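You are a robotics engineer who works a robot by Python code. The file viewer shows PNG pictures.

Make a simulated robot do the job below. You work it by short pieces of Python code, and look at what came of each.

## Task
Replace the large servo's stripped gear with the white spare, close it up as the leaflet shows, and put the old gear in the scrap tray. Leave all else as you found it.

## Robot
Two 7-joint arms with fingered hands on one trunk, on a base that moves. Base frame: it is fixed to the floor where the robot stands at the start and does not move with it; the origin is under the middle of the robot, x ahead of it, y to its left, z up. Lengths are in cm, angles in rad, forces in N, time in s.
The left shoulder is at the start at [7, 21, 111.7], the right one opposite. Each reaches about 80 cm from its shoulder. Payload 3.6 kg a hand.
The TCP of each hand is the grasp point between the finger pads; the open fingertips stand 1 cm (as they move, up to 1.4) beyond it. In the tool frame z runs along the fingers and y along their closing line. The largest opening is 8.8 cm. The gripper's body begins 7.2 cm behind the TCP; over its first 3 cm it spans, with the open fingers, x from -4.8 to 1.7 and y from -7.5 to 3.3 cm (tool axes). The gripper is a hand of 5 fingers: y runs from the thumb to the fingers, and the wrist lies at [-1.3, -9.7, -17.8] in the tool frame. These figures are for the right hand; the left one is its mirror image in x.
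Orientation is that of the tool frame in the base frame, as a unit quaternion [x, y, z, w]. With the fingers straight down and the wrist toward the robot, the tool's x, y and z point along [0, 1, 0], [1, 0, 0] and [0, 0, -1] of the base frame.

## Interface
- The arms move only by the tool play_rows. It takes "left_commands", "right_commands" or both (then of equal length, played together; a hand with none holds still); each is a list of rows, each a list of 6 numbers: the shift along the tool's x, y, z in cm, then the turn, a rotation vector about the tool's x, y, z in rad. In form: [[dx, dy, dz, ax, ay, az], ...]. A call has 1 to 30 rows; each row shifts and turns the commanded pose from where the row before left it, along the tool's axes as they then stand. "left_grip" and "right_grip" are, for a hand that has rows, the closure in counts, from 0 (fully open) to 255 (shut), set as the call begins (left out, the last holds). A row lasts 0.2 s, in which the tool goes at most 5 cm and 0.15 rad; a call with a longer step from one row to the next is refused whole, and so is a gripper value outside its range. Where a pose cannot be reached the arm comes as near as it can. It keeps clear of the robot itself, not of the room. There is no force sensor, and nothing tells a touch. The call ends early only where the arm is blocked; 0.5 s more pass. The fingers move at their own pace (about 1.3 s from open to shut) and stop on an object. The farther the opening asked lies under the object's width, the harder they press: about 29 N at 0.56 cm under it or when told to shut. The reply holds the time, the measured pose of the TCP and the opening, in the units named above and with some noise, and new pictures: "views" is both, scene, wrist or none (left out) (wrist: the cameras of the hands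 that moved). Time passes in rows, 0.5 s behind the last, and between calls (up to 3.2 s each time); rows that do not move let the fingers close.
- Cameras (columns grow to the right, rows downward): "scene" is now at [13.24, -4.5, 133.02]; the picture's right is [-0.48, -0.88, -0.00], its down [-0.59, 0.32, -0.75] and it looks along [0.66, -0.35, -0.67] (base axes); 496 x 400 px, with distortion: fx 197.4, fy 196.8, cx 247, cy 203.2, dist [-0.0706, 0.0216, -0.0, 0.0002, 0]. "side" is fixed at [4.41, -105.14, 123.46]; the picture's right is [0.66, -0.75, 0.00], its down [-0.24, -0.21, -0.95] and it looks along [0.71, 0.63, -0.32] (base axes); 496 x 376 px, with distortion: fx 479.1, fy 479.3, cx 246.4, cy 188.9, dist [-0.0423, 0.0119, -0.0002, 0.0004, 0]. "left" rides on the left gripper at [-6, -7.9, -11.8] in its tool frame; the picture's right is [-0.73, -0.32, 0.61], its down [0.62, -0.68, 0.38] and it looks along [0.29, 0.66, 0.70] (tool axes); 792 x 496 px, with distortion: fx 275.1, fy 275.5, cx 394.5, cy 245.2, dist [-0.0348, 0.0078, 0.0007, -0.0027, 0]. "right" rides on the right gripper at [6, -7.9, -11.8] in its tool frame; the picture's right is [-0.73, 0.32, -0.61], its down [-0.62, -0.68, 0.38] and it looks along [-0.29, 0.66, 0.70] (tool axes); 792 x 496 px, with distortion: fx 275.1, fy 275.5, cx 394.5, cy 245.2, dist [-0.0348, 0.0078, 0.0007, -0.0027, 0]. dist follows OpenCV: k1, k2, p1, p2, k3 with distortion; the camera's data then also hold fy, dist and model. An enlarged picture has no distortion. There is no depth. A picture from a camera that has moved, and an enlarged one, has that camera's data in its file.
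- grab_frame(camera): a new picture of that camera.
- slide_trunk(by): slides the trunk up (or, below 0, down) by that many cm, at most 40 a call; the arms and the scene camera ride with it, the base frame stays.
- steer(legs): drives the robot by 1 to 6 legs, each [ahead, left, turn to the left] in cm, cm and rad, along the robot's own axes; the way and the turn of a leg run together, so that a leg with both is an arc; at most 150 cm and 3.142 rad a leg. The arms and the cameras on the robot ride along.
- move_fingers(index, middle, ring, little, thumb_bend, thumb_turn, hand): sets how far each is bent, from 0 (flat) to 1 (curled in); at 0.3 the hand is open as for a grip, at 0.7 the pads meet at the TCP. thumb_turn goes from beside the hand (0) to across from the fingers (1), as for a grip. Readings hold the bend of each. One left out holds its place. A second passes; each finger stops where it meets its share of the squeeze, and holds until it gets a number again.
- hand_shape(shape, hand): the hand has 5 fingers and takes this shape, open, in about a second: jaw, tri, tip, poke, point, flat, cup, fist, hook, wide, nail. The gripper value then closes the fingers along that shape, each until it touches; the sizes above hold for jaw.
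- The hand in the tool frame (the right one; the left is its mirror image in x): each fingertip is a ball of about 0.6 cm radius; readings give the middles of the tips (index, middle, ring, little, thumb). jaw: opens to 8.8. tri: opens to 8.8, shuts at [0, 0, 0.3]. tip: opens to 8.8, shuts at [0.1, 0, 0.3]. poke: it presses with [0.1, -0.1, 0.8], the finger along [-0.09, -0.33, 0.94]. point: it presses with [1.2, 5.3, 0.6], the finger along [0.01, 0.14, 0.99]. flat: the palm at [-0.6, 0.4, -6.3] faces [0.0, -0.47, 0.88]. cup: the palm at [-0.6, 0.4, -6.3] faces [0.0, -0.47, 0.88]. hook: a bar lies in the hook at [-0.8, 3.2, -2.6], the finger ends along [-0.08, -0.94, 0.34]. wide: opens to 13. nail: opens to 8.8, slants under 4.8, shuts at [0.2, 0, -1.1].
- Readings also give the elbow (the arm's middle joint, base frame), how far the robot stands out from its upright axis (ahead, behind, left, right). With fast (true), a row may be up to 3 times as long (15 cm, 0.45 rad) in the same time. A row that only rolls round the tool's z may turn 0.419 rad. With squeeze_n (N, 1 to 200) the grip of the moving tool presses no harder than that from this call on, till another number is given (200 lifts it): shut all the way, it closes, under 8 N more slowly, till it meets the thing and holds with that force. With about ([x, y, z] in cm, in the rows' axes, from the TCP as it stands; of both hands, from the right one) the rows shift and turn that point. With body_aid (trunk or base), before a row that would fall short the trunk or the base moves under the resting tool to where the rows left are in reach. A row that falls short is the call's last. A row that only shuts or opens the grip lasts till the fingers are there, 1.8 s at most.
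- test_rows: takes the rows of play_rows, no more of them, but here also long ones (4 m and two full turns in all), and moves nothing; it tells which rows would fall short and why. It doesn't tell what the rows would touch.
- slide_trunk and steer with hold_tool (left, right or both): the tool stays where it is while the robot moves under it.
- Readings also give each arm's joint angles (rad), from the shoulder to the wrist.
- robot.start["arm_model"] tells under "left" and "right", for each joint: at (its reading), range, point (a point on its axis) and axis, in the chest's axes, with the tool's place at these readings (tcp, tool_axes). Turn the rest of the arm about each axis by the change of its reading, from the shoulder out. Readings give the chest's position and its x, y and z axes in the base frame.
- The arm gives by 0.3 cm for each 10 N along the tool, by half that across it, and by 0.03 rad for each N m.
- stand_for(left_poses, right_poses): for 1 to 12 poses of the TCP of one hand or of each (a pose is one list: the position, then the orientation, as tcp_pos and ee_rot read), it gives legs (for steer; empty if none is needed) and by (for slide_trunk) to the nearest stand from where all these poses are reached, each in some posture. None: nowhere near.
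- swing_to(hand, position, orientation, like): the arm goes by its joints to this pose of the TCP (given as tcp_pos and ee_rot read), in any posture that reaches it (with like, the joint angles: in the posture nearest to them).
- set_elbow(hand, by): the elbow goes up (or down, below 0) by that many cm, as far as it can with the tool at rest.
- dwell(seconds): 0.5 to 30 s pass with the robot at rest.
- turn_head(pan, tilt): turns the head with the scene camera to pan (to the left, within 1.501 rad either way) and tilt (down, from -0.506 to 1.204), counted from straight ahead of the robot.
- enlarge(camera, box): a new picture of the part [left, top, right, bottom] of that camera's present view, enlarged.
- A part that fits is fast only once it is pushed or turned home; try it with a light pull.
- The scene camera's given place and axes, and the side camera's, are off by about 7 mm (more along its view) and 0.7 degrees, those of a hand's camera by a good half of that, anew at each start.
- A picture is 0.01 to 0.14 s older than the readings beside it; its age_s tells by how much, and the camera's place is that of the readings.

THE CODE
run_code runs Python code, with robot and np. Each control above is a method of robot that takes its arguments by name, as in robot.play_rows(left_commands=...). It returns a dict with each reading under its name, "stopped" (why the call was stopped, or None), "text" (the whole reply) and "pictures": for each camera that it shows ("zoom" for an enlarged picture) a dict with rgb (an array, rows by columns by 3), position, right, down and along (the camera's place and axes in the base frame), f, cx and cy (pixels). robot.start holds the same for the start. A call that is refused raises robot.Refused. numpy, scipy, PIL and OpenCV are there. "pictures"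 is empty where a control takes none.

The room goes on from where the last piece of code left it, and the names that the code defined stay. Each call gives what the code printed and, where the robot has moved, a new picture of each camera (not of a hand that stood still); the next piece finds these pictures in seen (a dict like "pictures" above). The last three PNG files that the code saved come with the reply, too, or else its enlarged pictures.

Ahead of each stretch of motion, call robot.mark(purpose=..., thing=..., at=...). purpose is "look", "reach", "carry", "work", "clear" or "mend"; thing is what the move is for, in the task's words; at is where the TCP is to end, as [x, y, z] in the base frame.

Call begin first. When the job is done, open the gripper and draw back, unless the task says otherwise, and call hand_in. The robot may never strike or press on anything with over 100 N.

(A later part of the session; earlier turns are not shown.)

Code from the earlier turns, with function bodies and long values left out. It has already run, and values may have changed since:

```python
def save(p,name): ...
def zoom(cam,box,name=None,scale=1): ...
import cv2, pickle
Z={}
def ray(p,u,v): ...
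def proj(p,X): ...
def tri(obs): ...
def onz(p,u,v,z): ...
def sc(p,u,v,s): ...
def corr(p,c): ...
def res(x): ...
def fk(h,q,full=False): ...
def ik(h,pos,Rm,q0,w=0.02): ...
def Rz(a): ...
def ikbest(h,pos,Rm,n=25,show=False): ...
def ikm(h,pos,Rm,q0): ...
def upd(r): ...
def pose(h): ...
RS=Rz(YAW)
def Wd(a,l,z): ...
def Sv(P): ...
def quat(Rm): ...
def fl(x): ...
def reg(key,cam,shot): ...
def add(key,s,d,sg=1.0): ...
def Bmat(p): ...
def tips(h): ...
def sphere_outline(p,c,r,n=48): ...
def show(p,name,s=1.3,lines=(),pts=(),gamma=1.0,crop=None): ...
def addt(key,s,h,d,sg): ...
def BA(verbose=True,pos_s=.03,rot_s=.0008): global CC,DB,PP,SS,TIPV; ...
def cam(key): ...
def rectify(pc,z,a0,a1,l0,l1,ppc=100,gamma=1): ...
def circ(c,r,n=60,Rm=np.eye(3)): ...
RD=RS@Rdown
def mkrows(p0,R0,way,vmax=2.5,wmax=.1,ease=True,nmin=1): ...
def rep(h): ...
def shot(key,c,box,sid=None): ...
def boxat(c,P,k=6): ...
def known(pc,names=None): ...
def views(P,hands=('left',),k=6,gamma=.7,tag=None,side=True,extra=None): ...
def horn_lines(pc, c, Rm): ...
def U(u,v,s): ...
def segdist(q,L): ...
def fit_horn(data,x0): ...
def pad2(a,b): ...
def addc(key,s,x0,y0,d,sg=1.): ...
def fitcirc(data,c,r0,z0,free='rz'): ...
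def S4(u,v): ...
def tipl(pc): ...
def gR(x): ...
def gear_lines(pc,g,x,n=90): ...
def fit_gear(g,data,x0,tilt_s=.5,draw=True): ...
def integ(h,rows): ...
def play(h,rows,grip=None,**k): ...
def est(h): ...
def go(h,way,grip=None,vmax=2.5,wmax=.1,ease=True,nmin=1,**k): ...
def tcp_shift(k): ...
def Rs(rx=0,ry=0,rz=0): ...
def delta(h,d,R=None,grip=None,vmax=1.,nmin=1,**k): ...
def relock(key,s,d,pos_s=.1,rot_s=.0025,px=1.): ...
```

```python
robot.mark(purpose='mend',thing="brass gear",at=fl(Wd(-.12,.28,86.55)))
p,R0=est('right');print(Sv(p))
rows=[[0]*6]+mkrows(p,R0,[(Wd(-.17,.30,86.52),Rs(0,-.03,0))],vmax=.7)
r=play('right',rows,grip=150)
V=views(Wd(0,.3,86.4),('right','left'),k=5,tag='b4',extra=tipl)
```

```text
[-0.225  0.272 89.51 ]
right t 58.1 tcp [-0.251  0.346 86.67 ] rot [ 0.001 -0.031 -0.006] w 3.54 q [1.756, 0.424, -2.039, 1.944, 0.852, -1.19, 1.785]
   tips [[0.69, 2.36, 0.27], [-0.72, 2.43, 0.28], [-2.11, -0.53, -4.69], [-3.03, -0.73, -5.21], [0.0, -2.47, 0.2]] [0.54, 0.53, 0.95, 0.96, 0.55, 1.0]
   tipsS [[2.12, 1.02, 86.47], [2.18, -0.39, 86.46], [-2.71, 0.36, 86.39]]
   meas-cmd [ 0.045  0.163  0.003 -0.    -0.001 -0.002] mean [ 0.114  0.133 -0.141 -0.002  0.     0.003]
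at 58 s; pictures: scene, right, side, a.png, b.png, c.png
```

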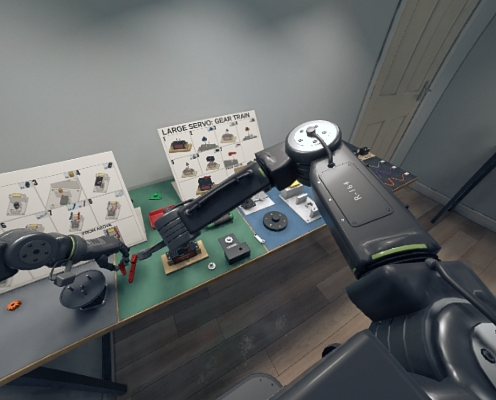

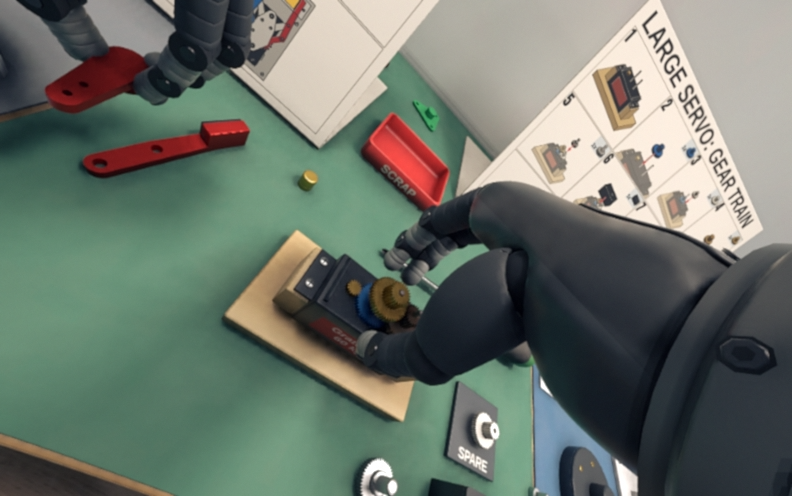

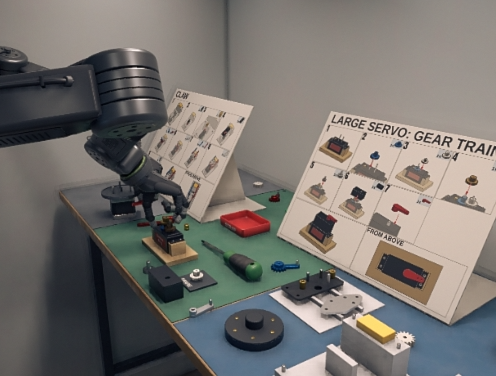

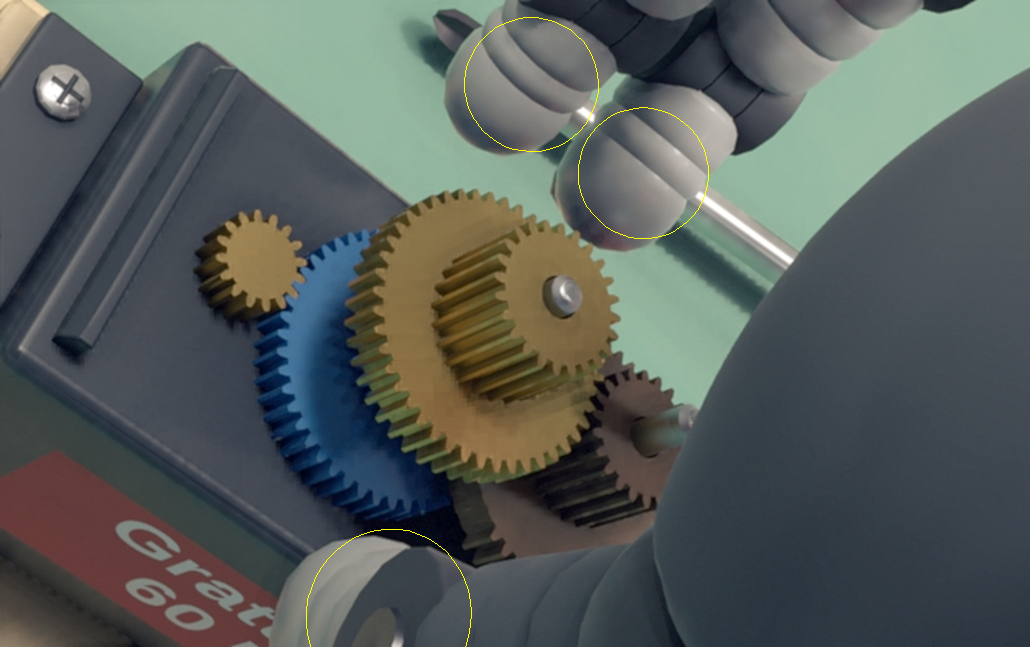

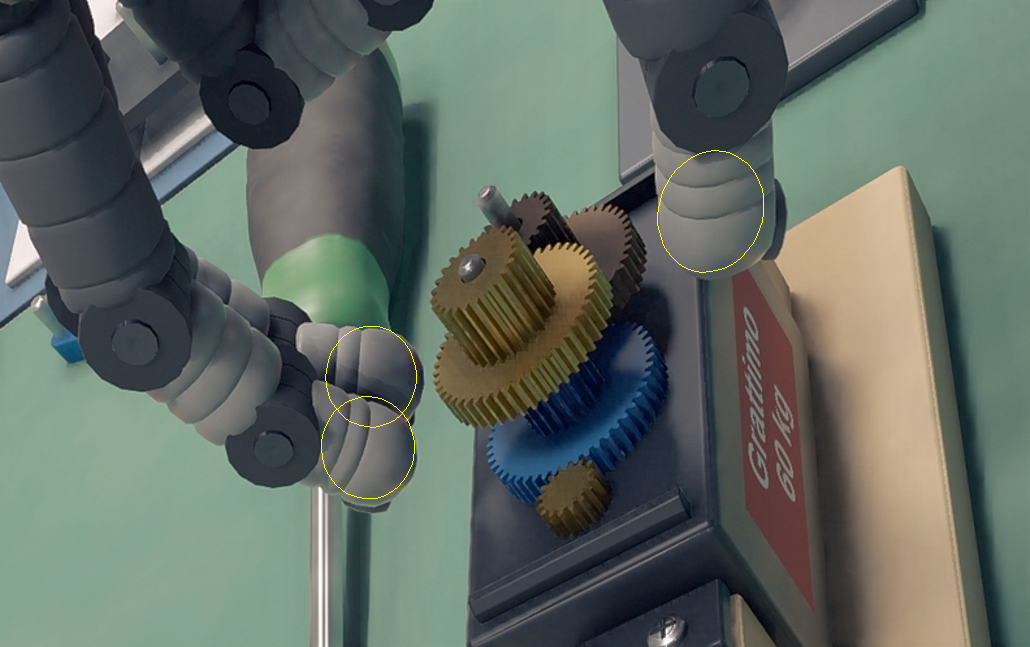

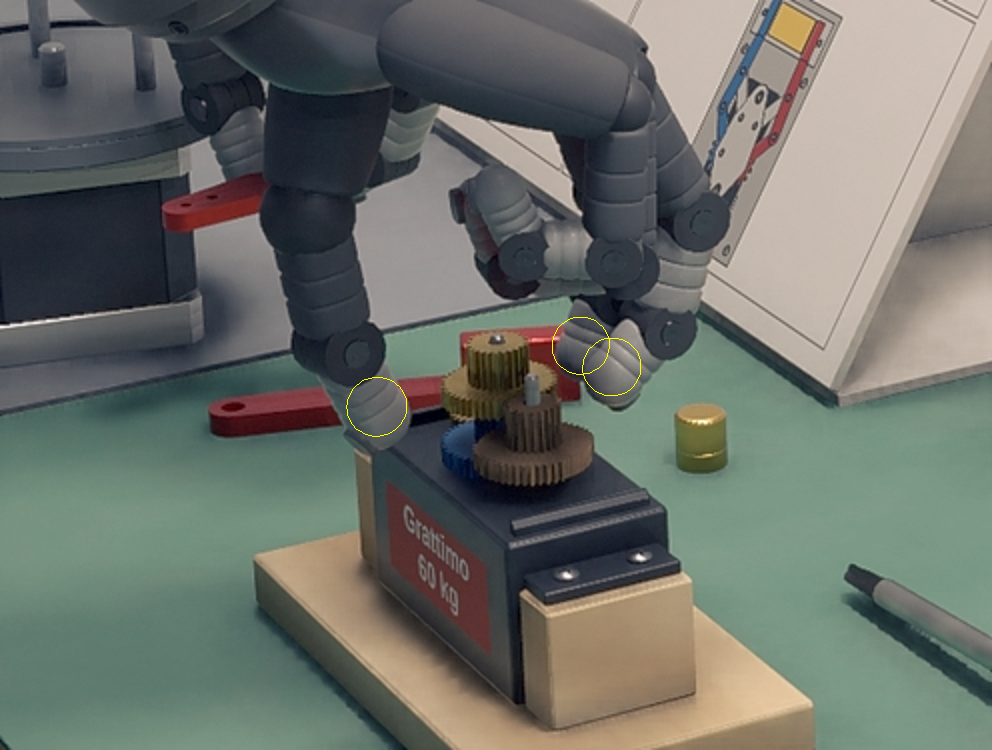

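```python
Rc=relock('b4right',1.3,{'scrBL':(63,91),'motor':(261,259),'pin1':(567,294)})
Lc=relock('b4left',1.3,{'motor':(568,490),'pin1':(469,265),'pin2':(487,193),'scrFL':(666,630)})
Sc=V['side']
def tritips(Rc,Lc,Sc,D):
    for n,(a,b,c) in D.items():
        o=[(p,)+U(*q,s) for p,q,s in ((Rc,a,1.3),(Lc,b,1.3),(Sc,c,2)) if q is not None]
        X,e=tri(o);print(n,Sv(X),e)
tritips(Rc,Lc,Sc,{'index':((516,88),(367,452),(582,347)),'middle':((626,181),(373,378),(612,372)),'thumb':((365,628),(714,215),(375,411))})
```

```text
b4right res [ 0.5 -0.1 -0.2  1.  -0.1 -0.8] shift [ 0.09  -0.161  0.039] [-1.946 -0.22  -0.285]
b4left res [-0.6 -1.7  0.2 -0.1 -0.   0.7  0.4  1. ] shift [-0.007  0.002 -0.008] [ 0.182 -0.081 -0.013]
index [ 2.142  0.988 86.436] [0.037 0.037 0.02 ]
middle [ 2.168 -0.457 86.39 ] [0.015 0.026 0.02 ]
thumb [-2.754  0.314 86.322] [0.024 0.03  0.02 ]
at 58 s; pictures: none, as the robot has not moved
```

```python
r=play('right',mkrows(*est('right'),[(est('right')[0]+RS@[.1,0,-.17],est('right')[1])],vmax=.3))
r=play('right',[[0]*6],grip=255,squeeze_n=7)
robot.mark(purpose='carry',thing="brass gear",at=fl(Wd(-7,-1,81.3)))
r=delta('right',(0,0,.5),vmax=.2)
V=views(Wd(0,.3,86.8),('right','left'),k=5,tag='b5',extra=tipl)
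```

```text
right t 58.7 tcp [-0.299  0.219 86.4  ] rot [ 0.001 -0.031 -0.003] w 3.54 q [1.752, 0.424, -2.04, 1.943, 0.846, -1.189, 1.785]
   tips [[0.69, 2.36, 0.27], [-0.72, 2.43, 0.28], [-2.11, -0.53, -4.69], [-3.03, -0.73, -5.21], [0.0, -2.47, 0.2]] [0.54, 0.53, 0.95, 0.96, 0.55, 1.0]
   tipsS [[2.07, 0.9, 86.2], [2.14, -0.51, 86.19], [-2.76, 0.23, 86.12]]
   meas-cmd [-0.103  0.036 -0.097 -0.    -0.001  0.001] mean [ 0.094  0.131 -0.127 -0.002 -0.     0.003]
right t 60.5 tcp [-0.262  0.198 86.37 ] rot [ 0.001 -0.031 -0.006] w 1.75 q [1.752, 0.424, -2.04, 1.943, 0.845, -1.189, 1.785]
   tips [[0.78, 1.52, 0.27], [-0.75, 1.39, 0.33], [-1.96, -0.56, -5.1], [-3.04, -0.69, -5.58], [0.01, -1.36, 0.18]] [0.62, 0.63, 0.99, 1.0, 0.62, 1.0]
   tipsS [[1.27, 0.97, 86.15], [1.13, -0.56, 86.08], [-1.62, 0.22, 86.15]]
   meas-cmd [-0.066  0.015 -0.127 -0.    -0.001 -0.002] mean [ 0.058  0.114 -0.117 -0.001 -0.     0.003]
right t 61.7 tcp [-0.065  0.273 86.76 ] rot [ 0.001 -0.031 -0.006] w 1.76 q [1.78, 0.421, -2.054, 1.946, 0.867, -1.178, 1.791]
   tips [[0.72, 1.37, 0.25], [-0.77, 1.28, 0.33], [-2.15, -0.48, -5.52], [-3.16, -0.47, -5.93], [0.01, -1.36, 0.18]] [0.62, 0.63, 1.0, 1.0, 0.61, 1.0]
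   tipsS [[1.32, 0.98, 86.55], [1.22, -0.5, 86.47], [-1.42, 0.29, 86.54]]
   meas-cmd [ 0.131  0.091 -0.237 -0.    -0.001 -0.002] mean [ 0.068  0.108 -0.128 -0.001 -0.001  0.002]
at 62 s; pictures: scene, right, side, a.png, b.png, c.png
```

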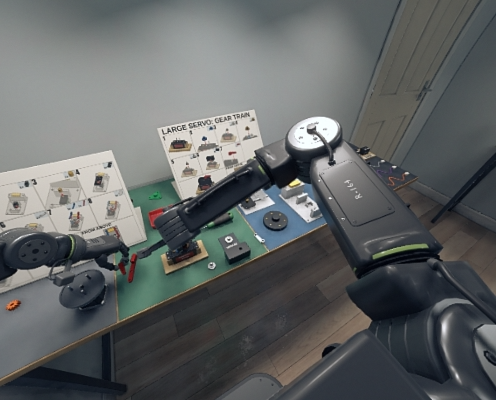

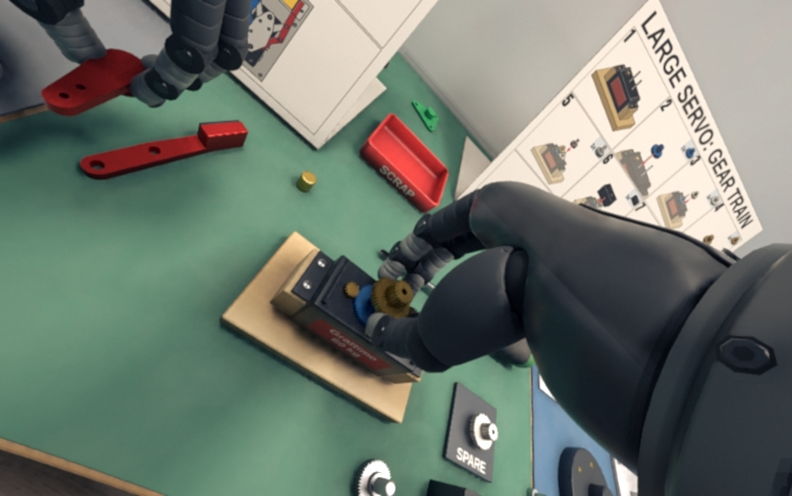

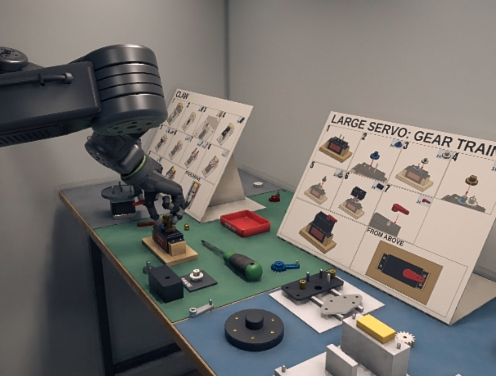

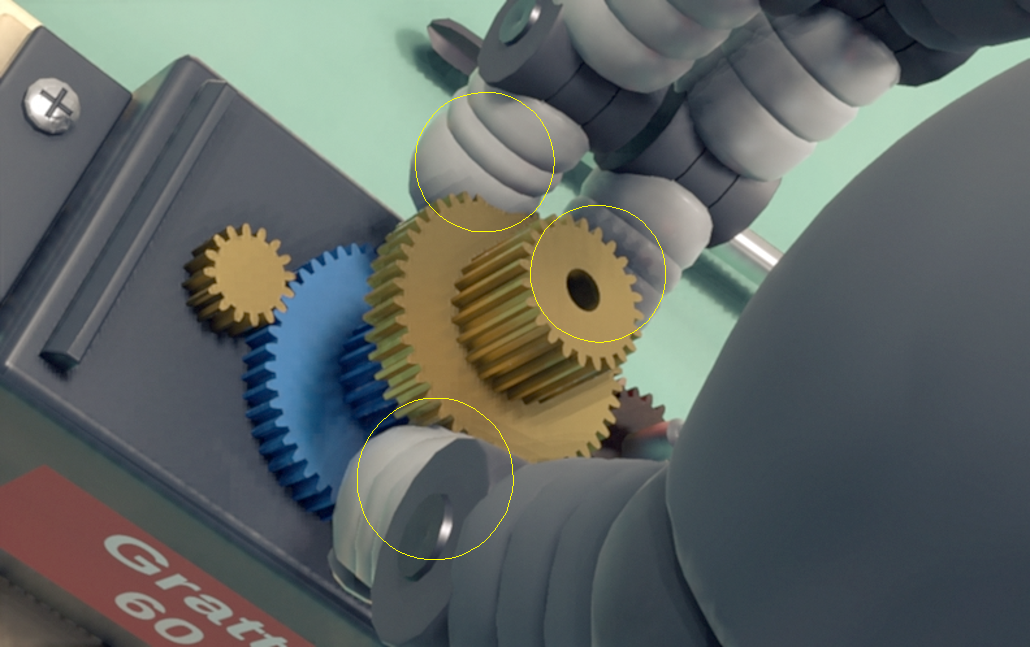

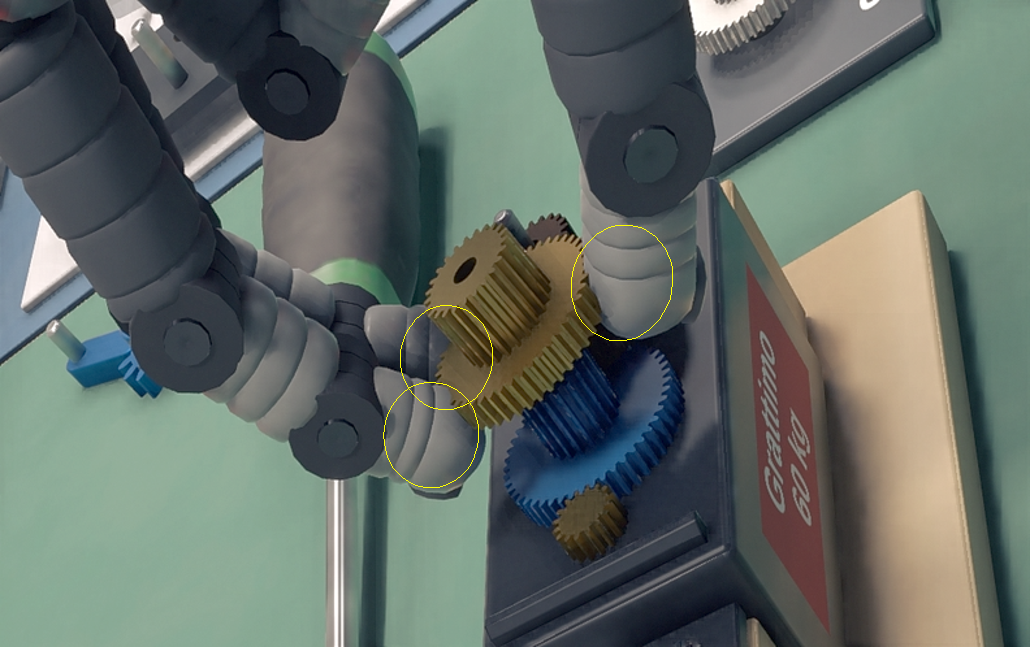

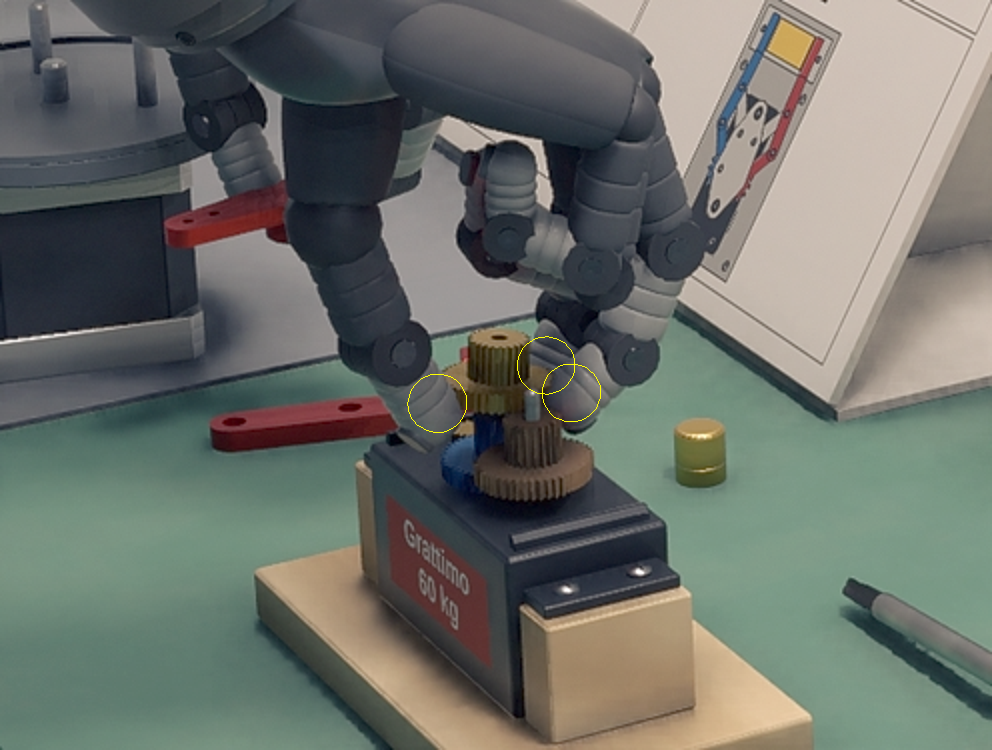

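```python
BR_AT=(-7.0,-1.0)
r=delta('right',(0,0,1.9),vmax=.5,grip=255,squeeze_n=5)
V=views(Wd(0,.3,88),('right','left'),k=5,tag='b6')
```

```text
right t 63.2 tcp [-0.1    0.325 88.79 ] rot [-0.001 -0.032 -0.006] w 0.0 q [1.813, 0.431, -2.025, 1.958, 0.916, -1.196, 1.759]
   tips [[0.73, 0.84, 0.41], [-0.78, 0.38, 0.42], [-2.12, -0.58, -4.71], [-3.02, -0.66, -5.16], [-0.01, -0.66, 0.31]] [0.68, 0.71, 0.95, 0.96, 0.7, 1.0]
   tipsS [[0.76, 1.05, 88.41], [0.29, -0.46, 88.38], [-0.75, 0.32, 88.46]]
   meas-cmd [ 0.095  0.146 -0.107 -0.003 -0.001 -0.002] mean [ 0.06   0.103 -0.113 -0.001 -0.001  0.001]
at 65 s; pictures: scene, right, side, a.png, b.png, c.png
```

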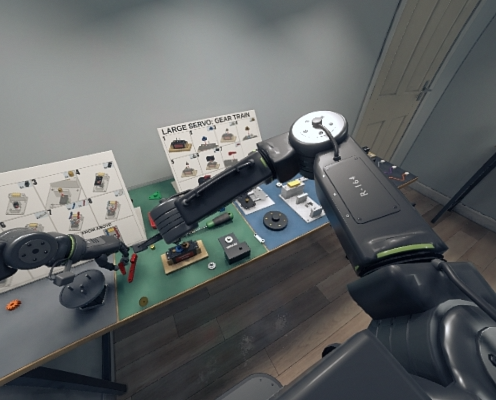

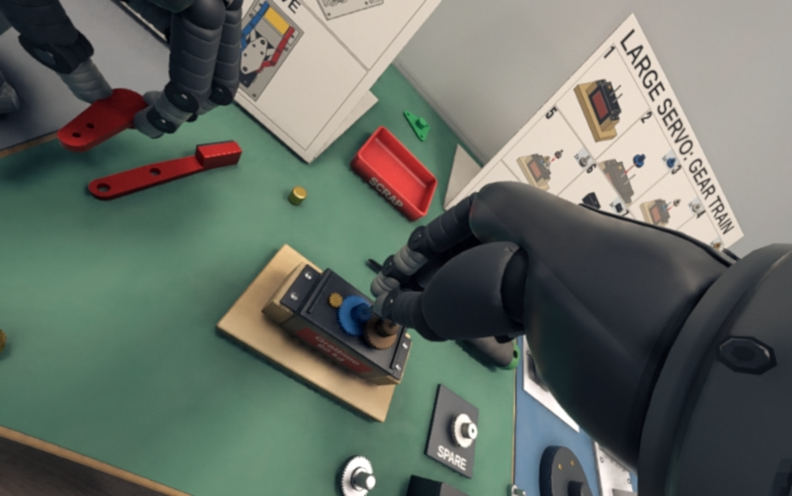

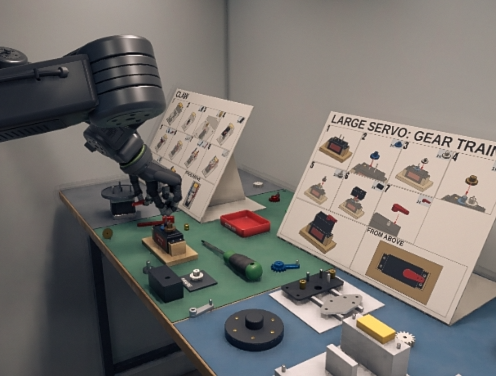

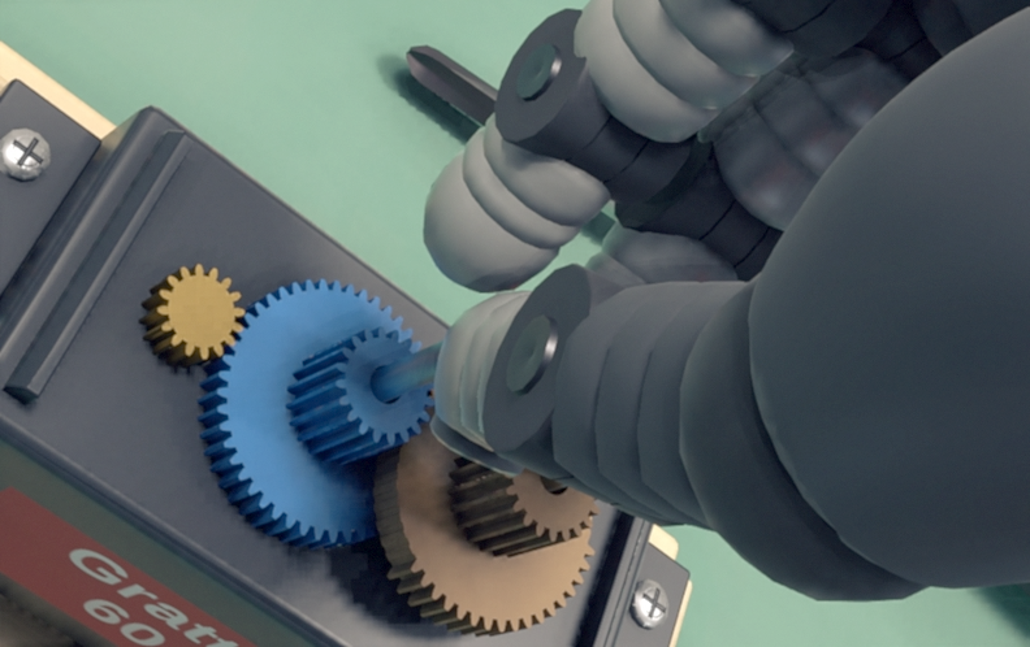

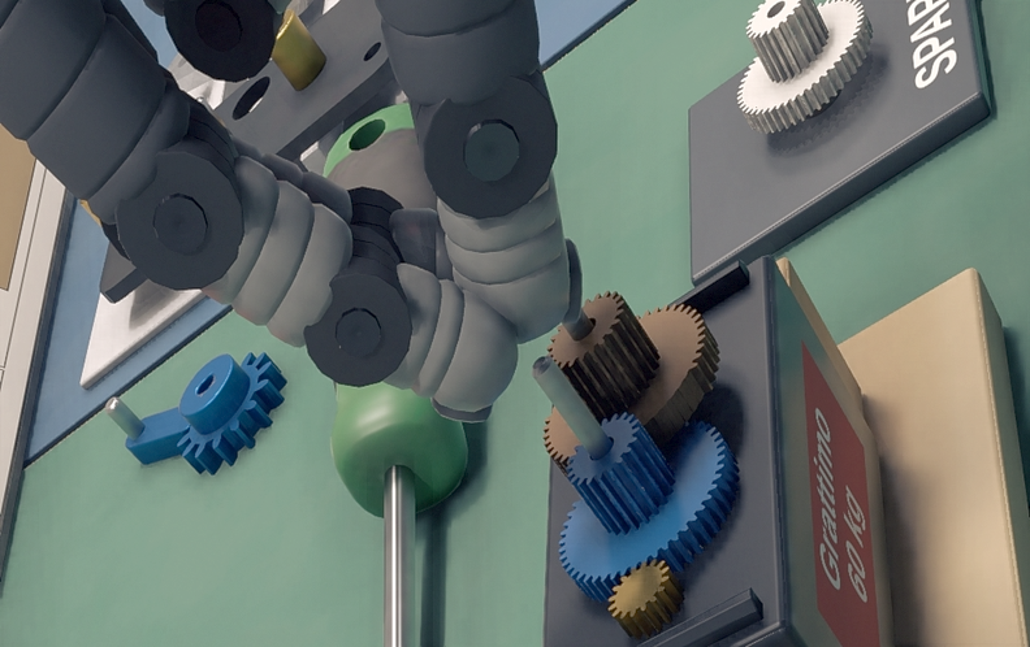

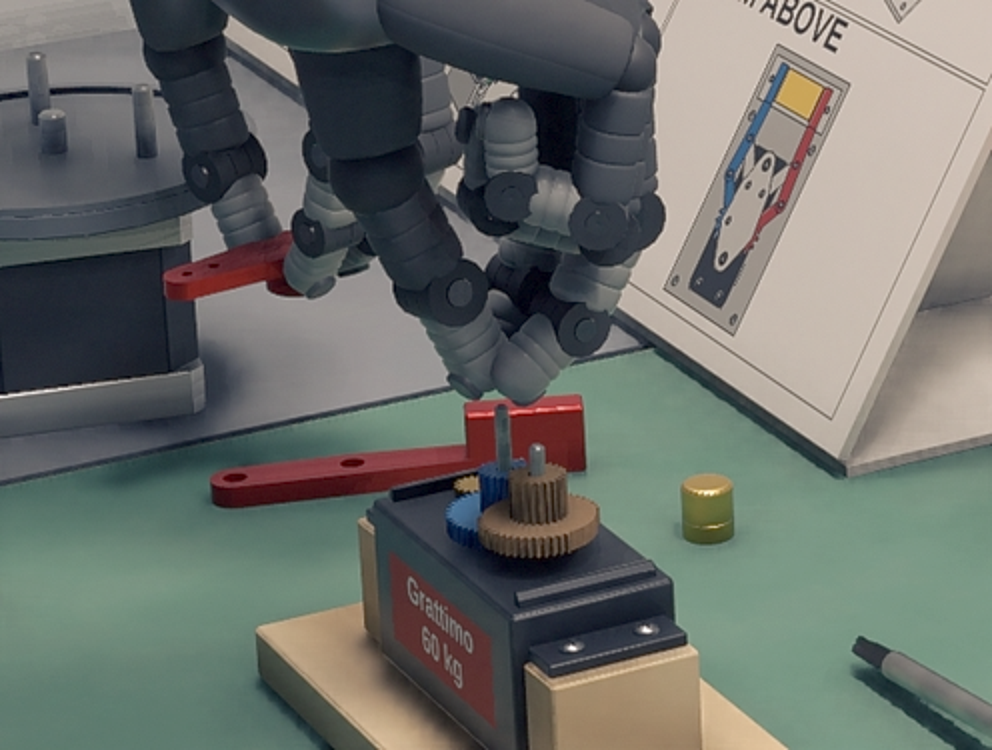

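```python
pc=shot('F1s','side',[66,202,149,264]);show(pc,'a.png',2,gamma=.7)
pc=shot('F1c','scene',[102,268,185,334]);show(pc,'b.png',2,gamma=.7)
p=robot.grab_frame(camera='left')['pictures']['left'];show(p,'c.png',1.3)
```

```text
at 66 s; pictures: a.png, b.png, c.png
```

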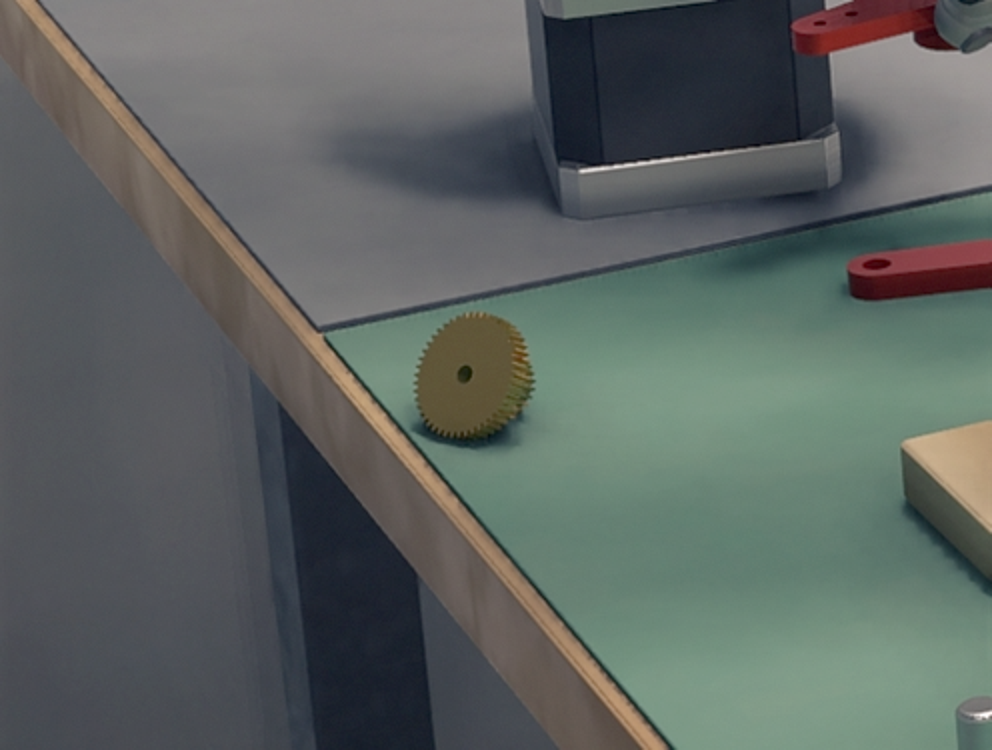

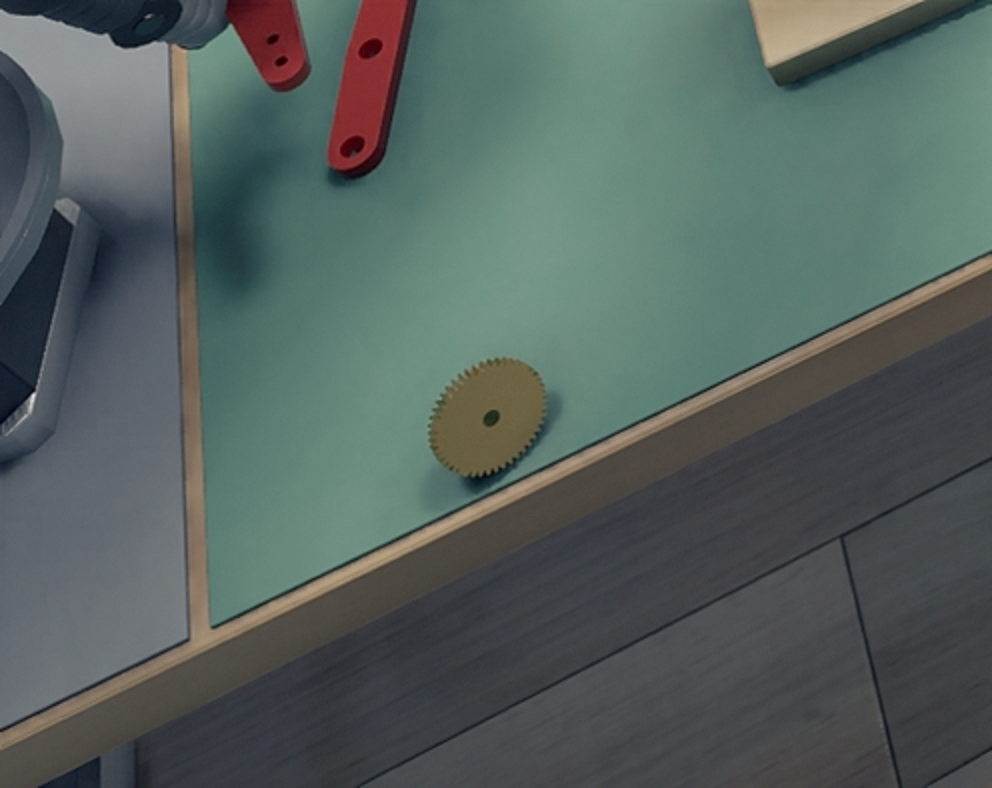

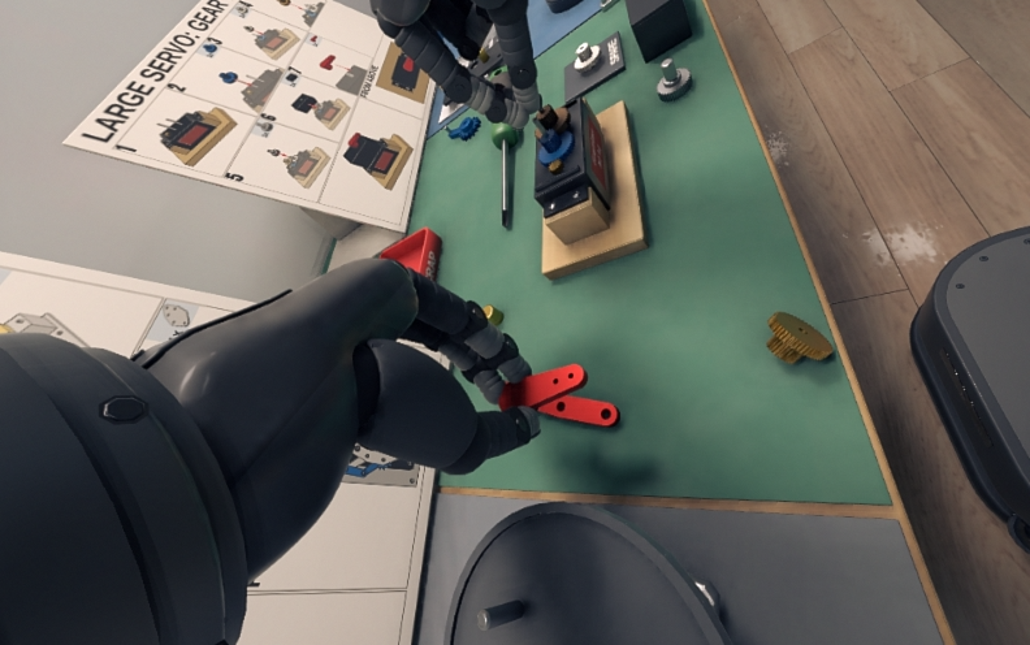

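```python
pc=shot('F2s','side',[66,202,149,264]);show(pc,'a.png',2,gamma=.7)
pc=shot('F2c','scene',[102,268,185,334]);show(pc,'b.png',2,gamma=.7)
pc=shot('F2l','left',[545,220,677,303]);show(pc,'c.png',1.3,gamma=.7)
for a,b in (('F1s','F2s'),('F1c','F2c')): print(np.abs(cv2.GaussianBlur(Z[a]['rgb'].astype(float)-Z[b]['rgb'],(0,0),1)).max())
```

```text
2.1786974537662087
2.3769149457422785
at 66 s; pictures: a.png, b.png, c.png
```

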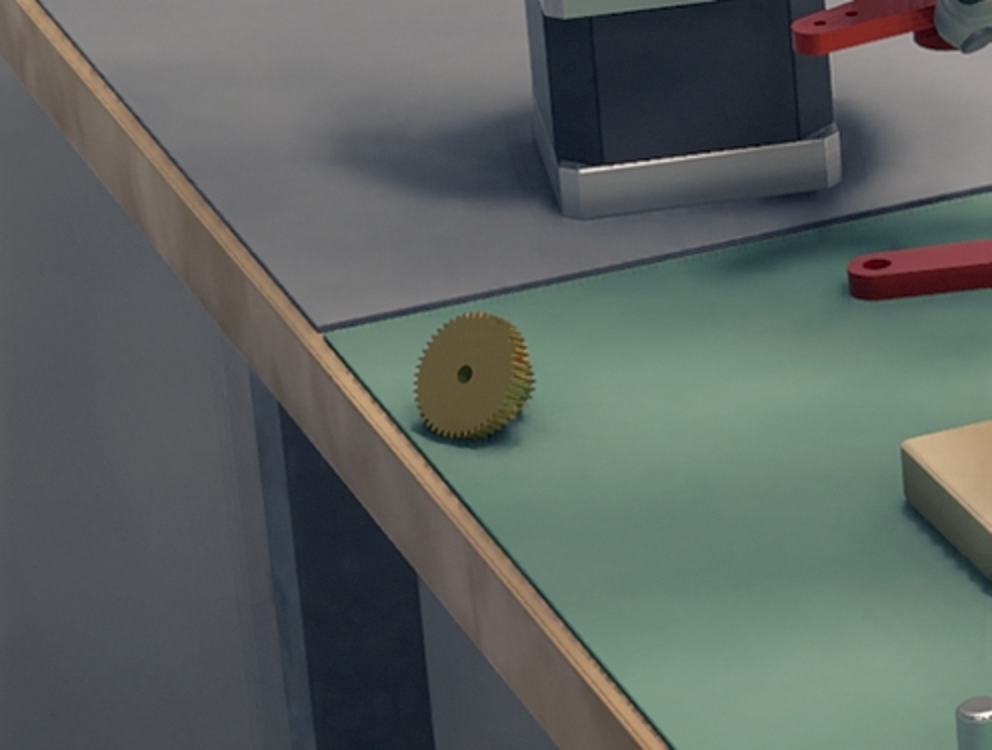

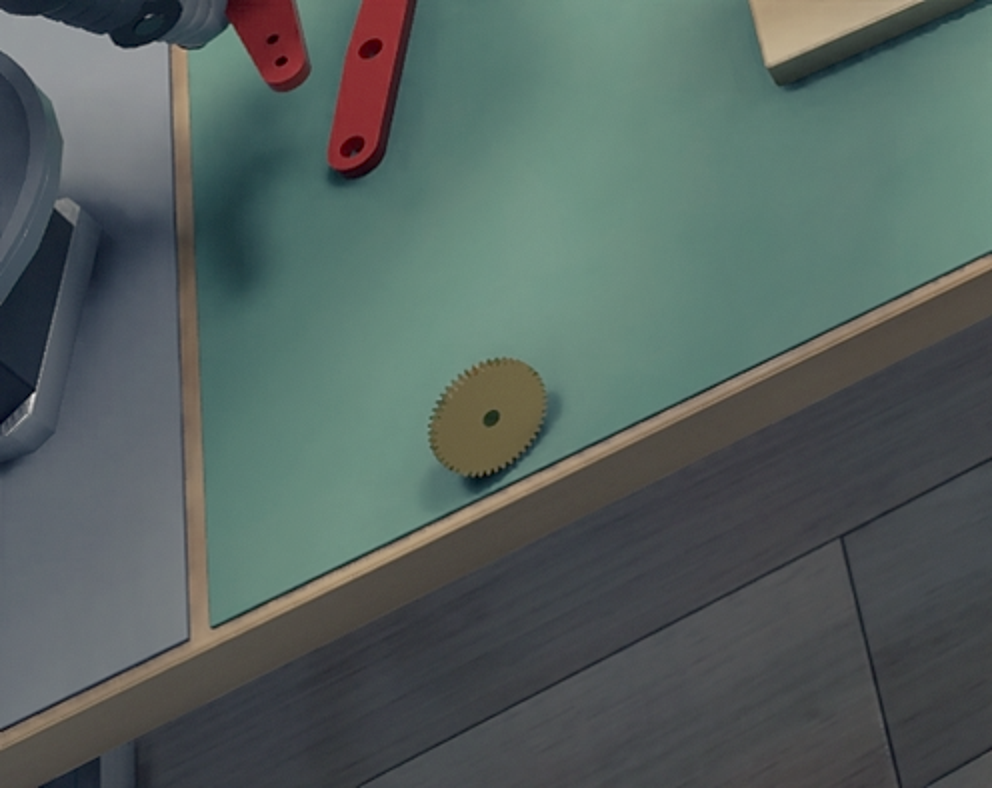

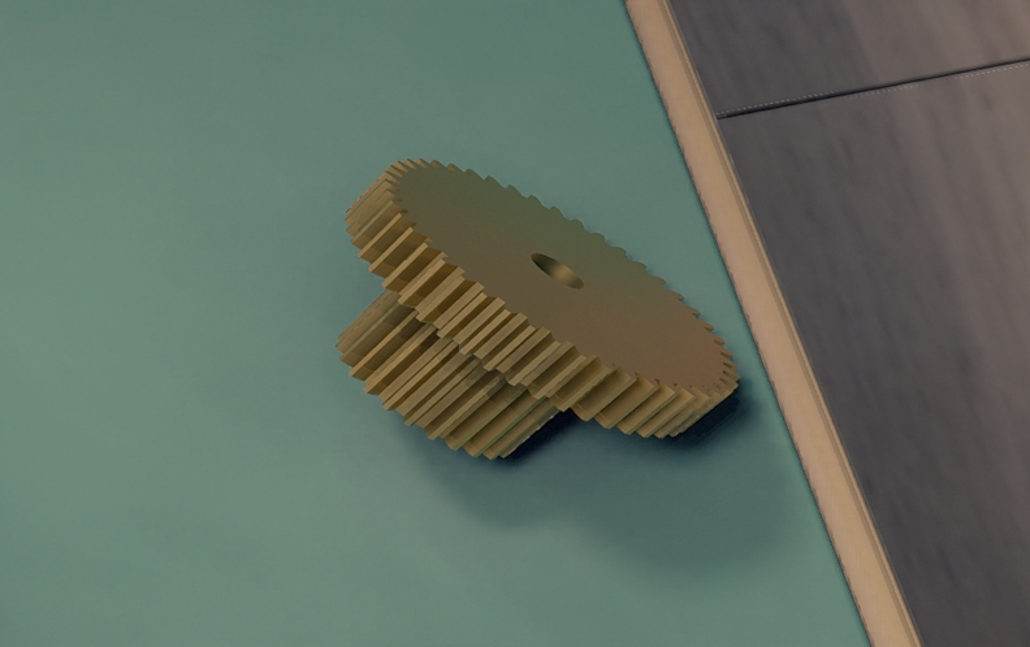

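```python
robot.mark(purpose='reach',thing="stripped gear",at=fl(Wd(-.1,-1.42,85.95)))
rows=mkrows(*est('right'),[(Wd(-.1,-1.0,88.7),RD),(Wd(-.1,-1.42,87.8),RD),(Wd(-.1,-1.42,85.95),RD)],vmax=.65)
r=play('right',rows,grip=150)
V=views(Wd(0,-.9,85.8),('right','left'),k=5,tag='n0',extra=tipl)
```

```text
right t 67.9 tcp [-0.034 -1.388 85.94 ] rot [ 0.004 -0.001 -0.003] w 3.65 q [1.766, 0.468, -2.066, 1.944, 0.873, -1.141, 1.749]
   tips [[0.82, 2.4, 0.31], [-0.67, 2.38, 0.3], [-2.1, -0.56, -4.58], [-3.05, -0.64, -5.19], [-0.02, -2.48, 0.21]] [0.53, 0.54, 0.95, 0.96, 0.52, 1.0]
   tipsS [[2.37, -0.57, 85.64], [2.34, -2.06, 85.64], [-2.51, -1.4, 85.73]]
   meas-cmd [ 0.131  0.131 -0.121  0.003 -0.002 -0.002] mean [ 0.067  0.103 -0.126 -0.    -0.001  0.   ]
at 68 s; pictures: scene, right, side, a.png, b.png, c.png
```

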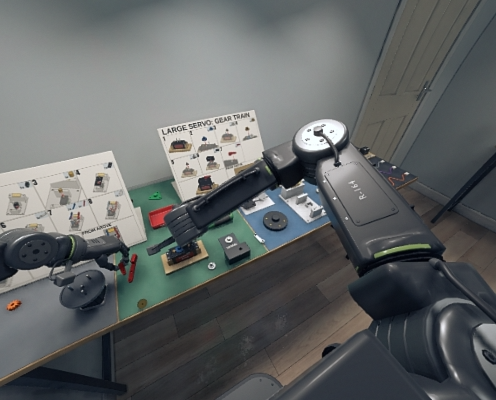

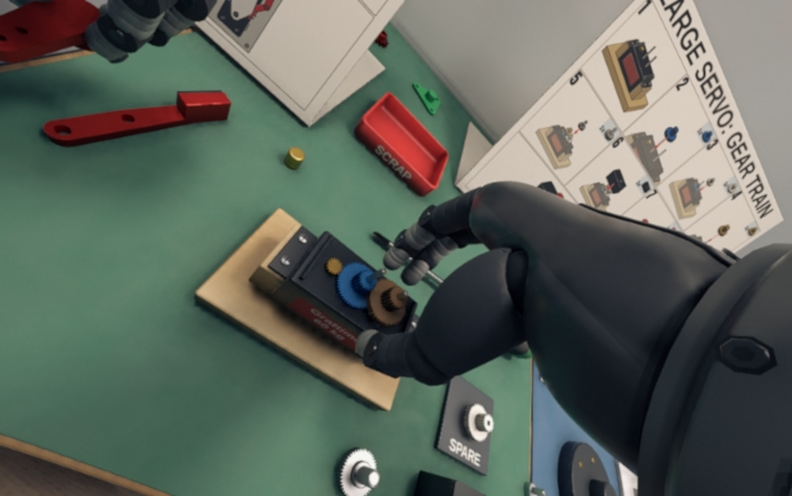

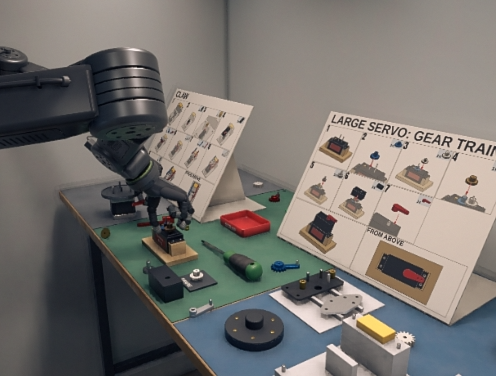

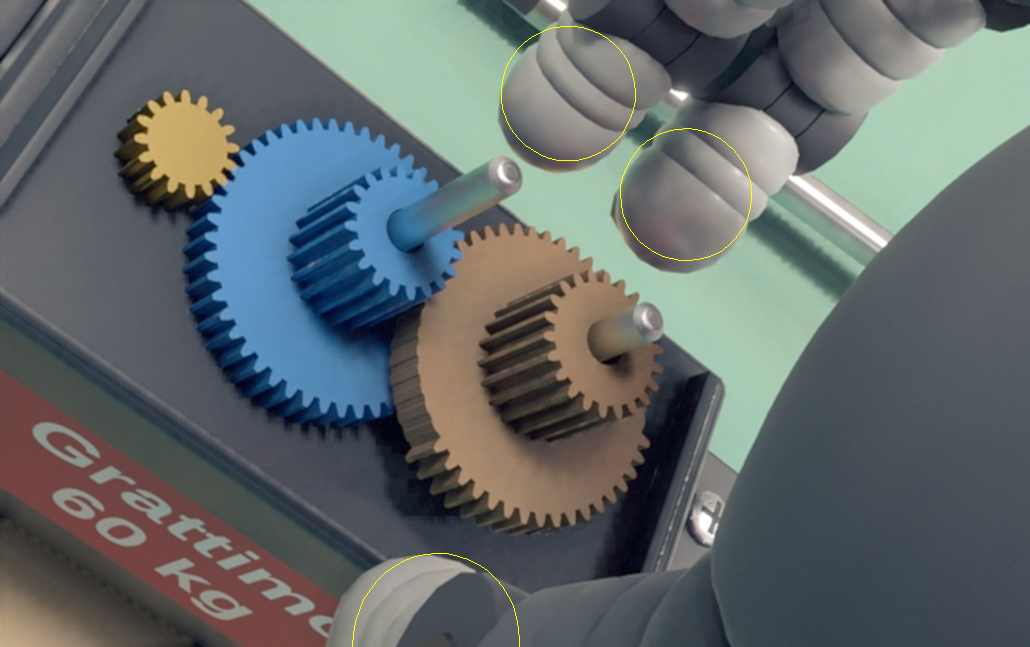

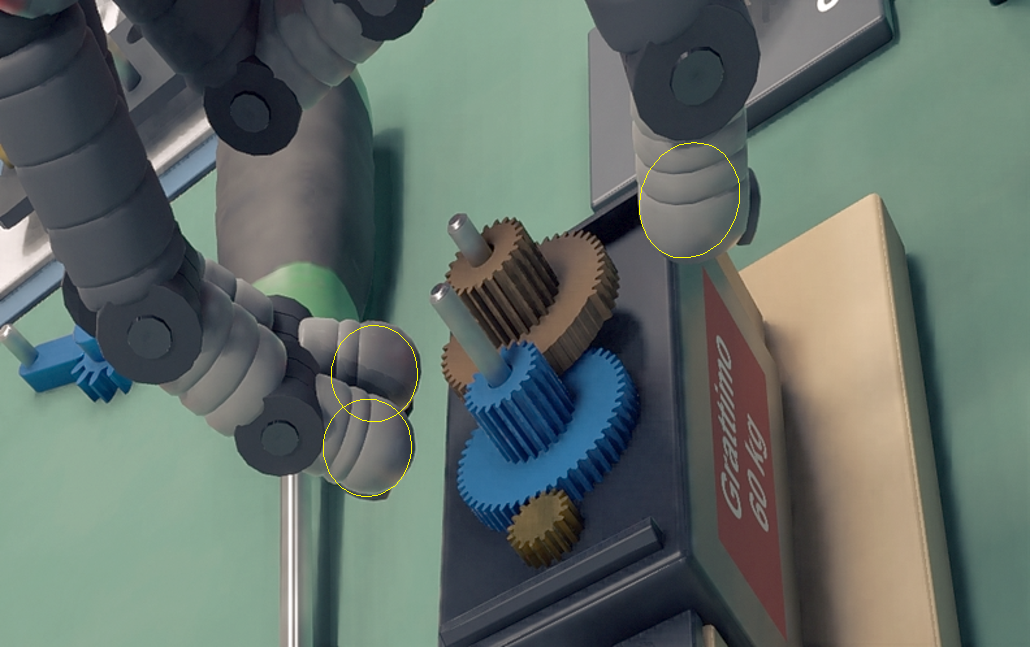

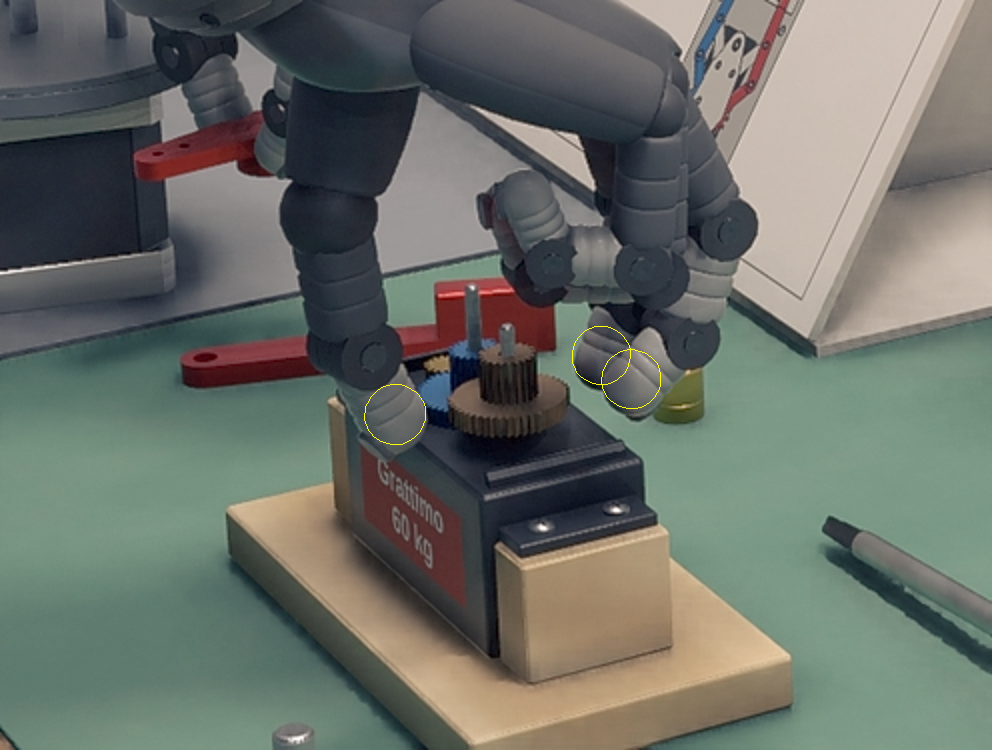

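```python
Rc=relock('n0right',1.3,{'motor':(185,144),'pin1':(508,177),'pin2':(650,322)})
Lc=relock('n0left',1.3,{'motor':(539,518),'pin1':(439,292),'pin2':(457,221)})
tritips(Rc,Lc,V['side'],{'index':((568,102),(366,447),(603,357)),'middle':((684,204),(375,371),(631,382)),'thumb':(None,(694,203),(392,417))})
robot.mark(purpose='work',thing="stripped gear",at=fl(pose('right')[0]))
r=play('right',[[0]*6],grip=255,squeeze_n=4)
V=views(Wd(0,-.9,85.8),('right','left'),k=5,tag='n1',extra=tipl)
```

```text
n0right res [ 0.9  0.8 -1.3 -1.4  0.6  0.8] shift [ 0.062 -0.086  0.002] [-2.11  -0.075 -0.452]
n0left res [-0.5 -0.4  0.3  0.4  0.2 -0.1] shift [ 0.006 -0.029 -0.031] [ 0.318 -0.121 -0.386]
index [ 2.375 -0.668 85.617] [0.033 0.033 0.018]
middle [ 2.314 -2.153 85.621] [0.022 0.023 0.017]
thumb [-2.569 -1.363 85.676] [0.002 0.002]
right t 69.6 tcp [-0.019 -1.405 85.98 ] rot [ 0.004 -0.001 -0.003] w 1.7 q [1.768, 0.468, -2.066, 1.946, 0.873, -1.141, 1.749]
   tips [[0.86, 1.4, 0.42], [-0.69, 1.41, 0.39], [-2.11, -0.62, -4.97], [-3.01, -0.72, -5.44], [0.03, -1.65, 0.18]] [0.62, 0.62, 0.98, 0.99, 0.61, 1.0]
   tipsS [[1.38, -0.55, 85.56], [1.39, -2.1, 85.59], [-1.67, -1.37, 85.8]]
   meas-cmd [ 0.146  0.114 -0.081  0.003 -0.002 -0.002] mean [ 0.068  0.098 -0.109  0.    -0.001 -0.001]
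at 70 s; pictures: scene, right, side, a.png, b.png, c.png
```

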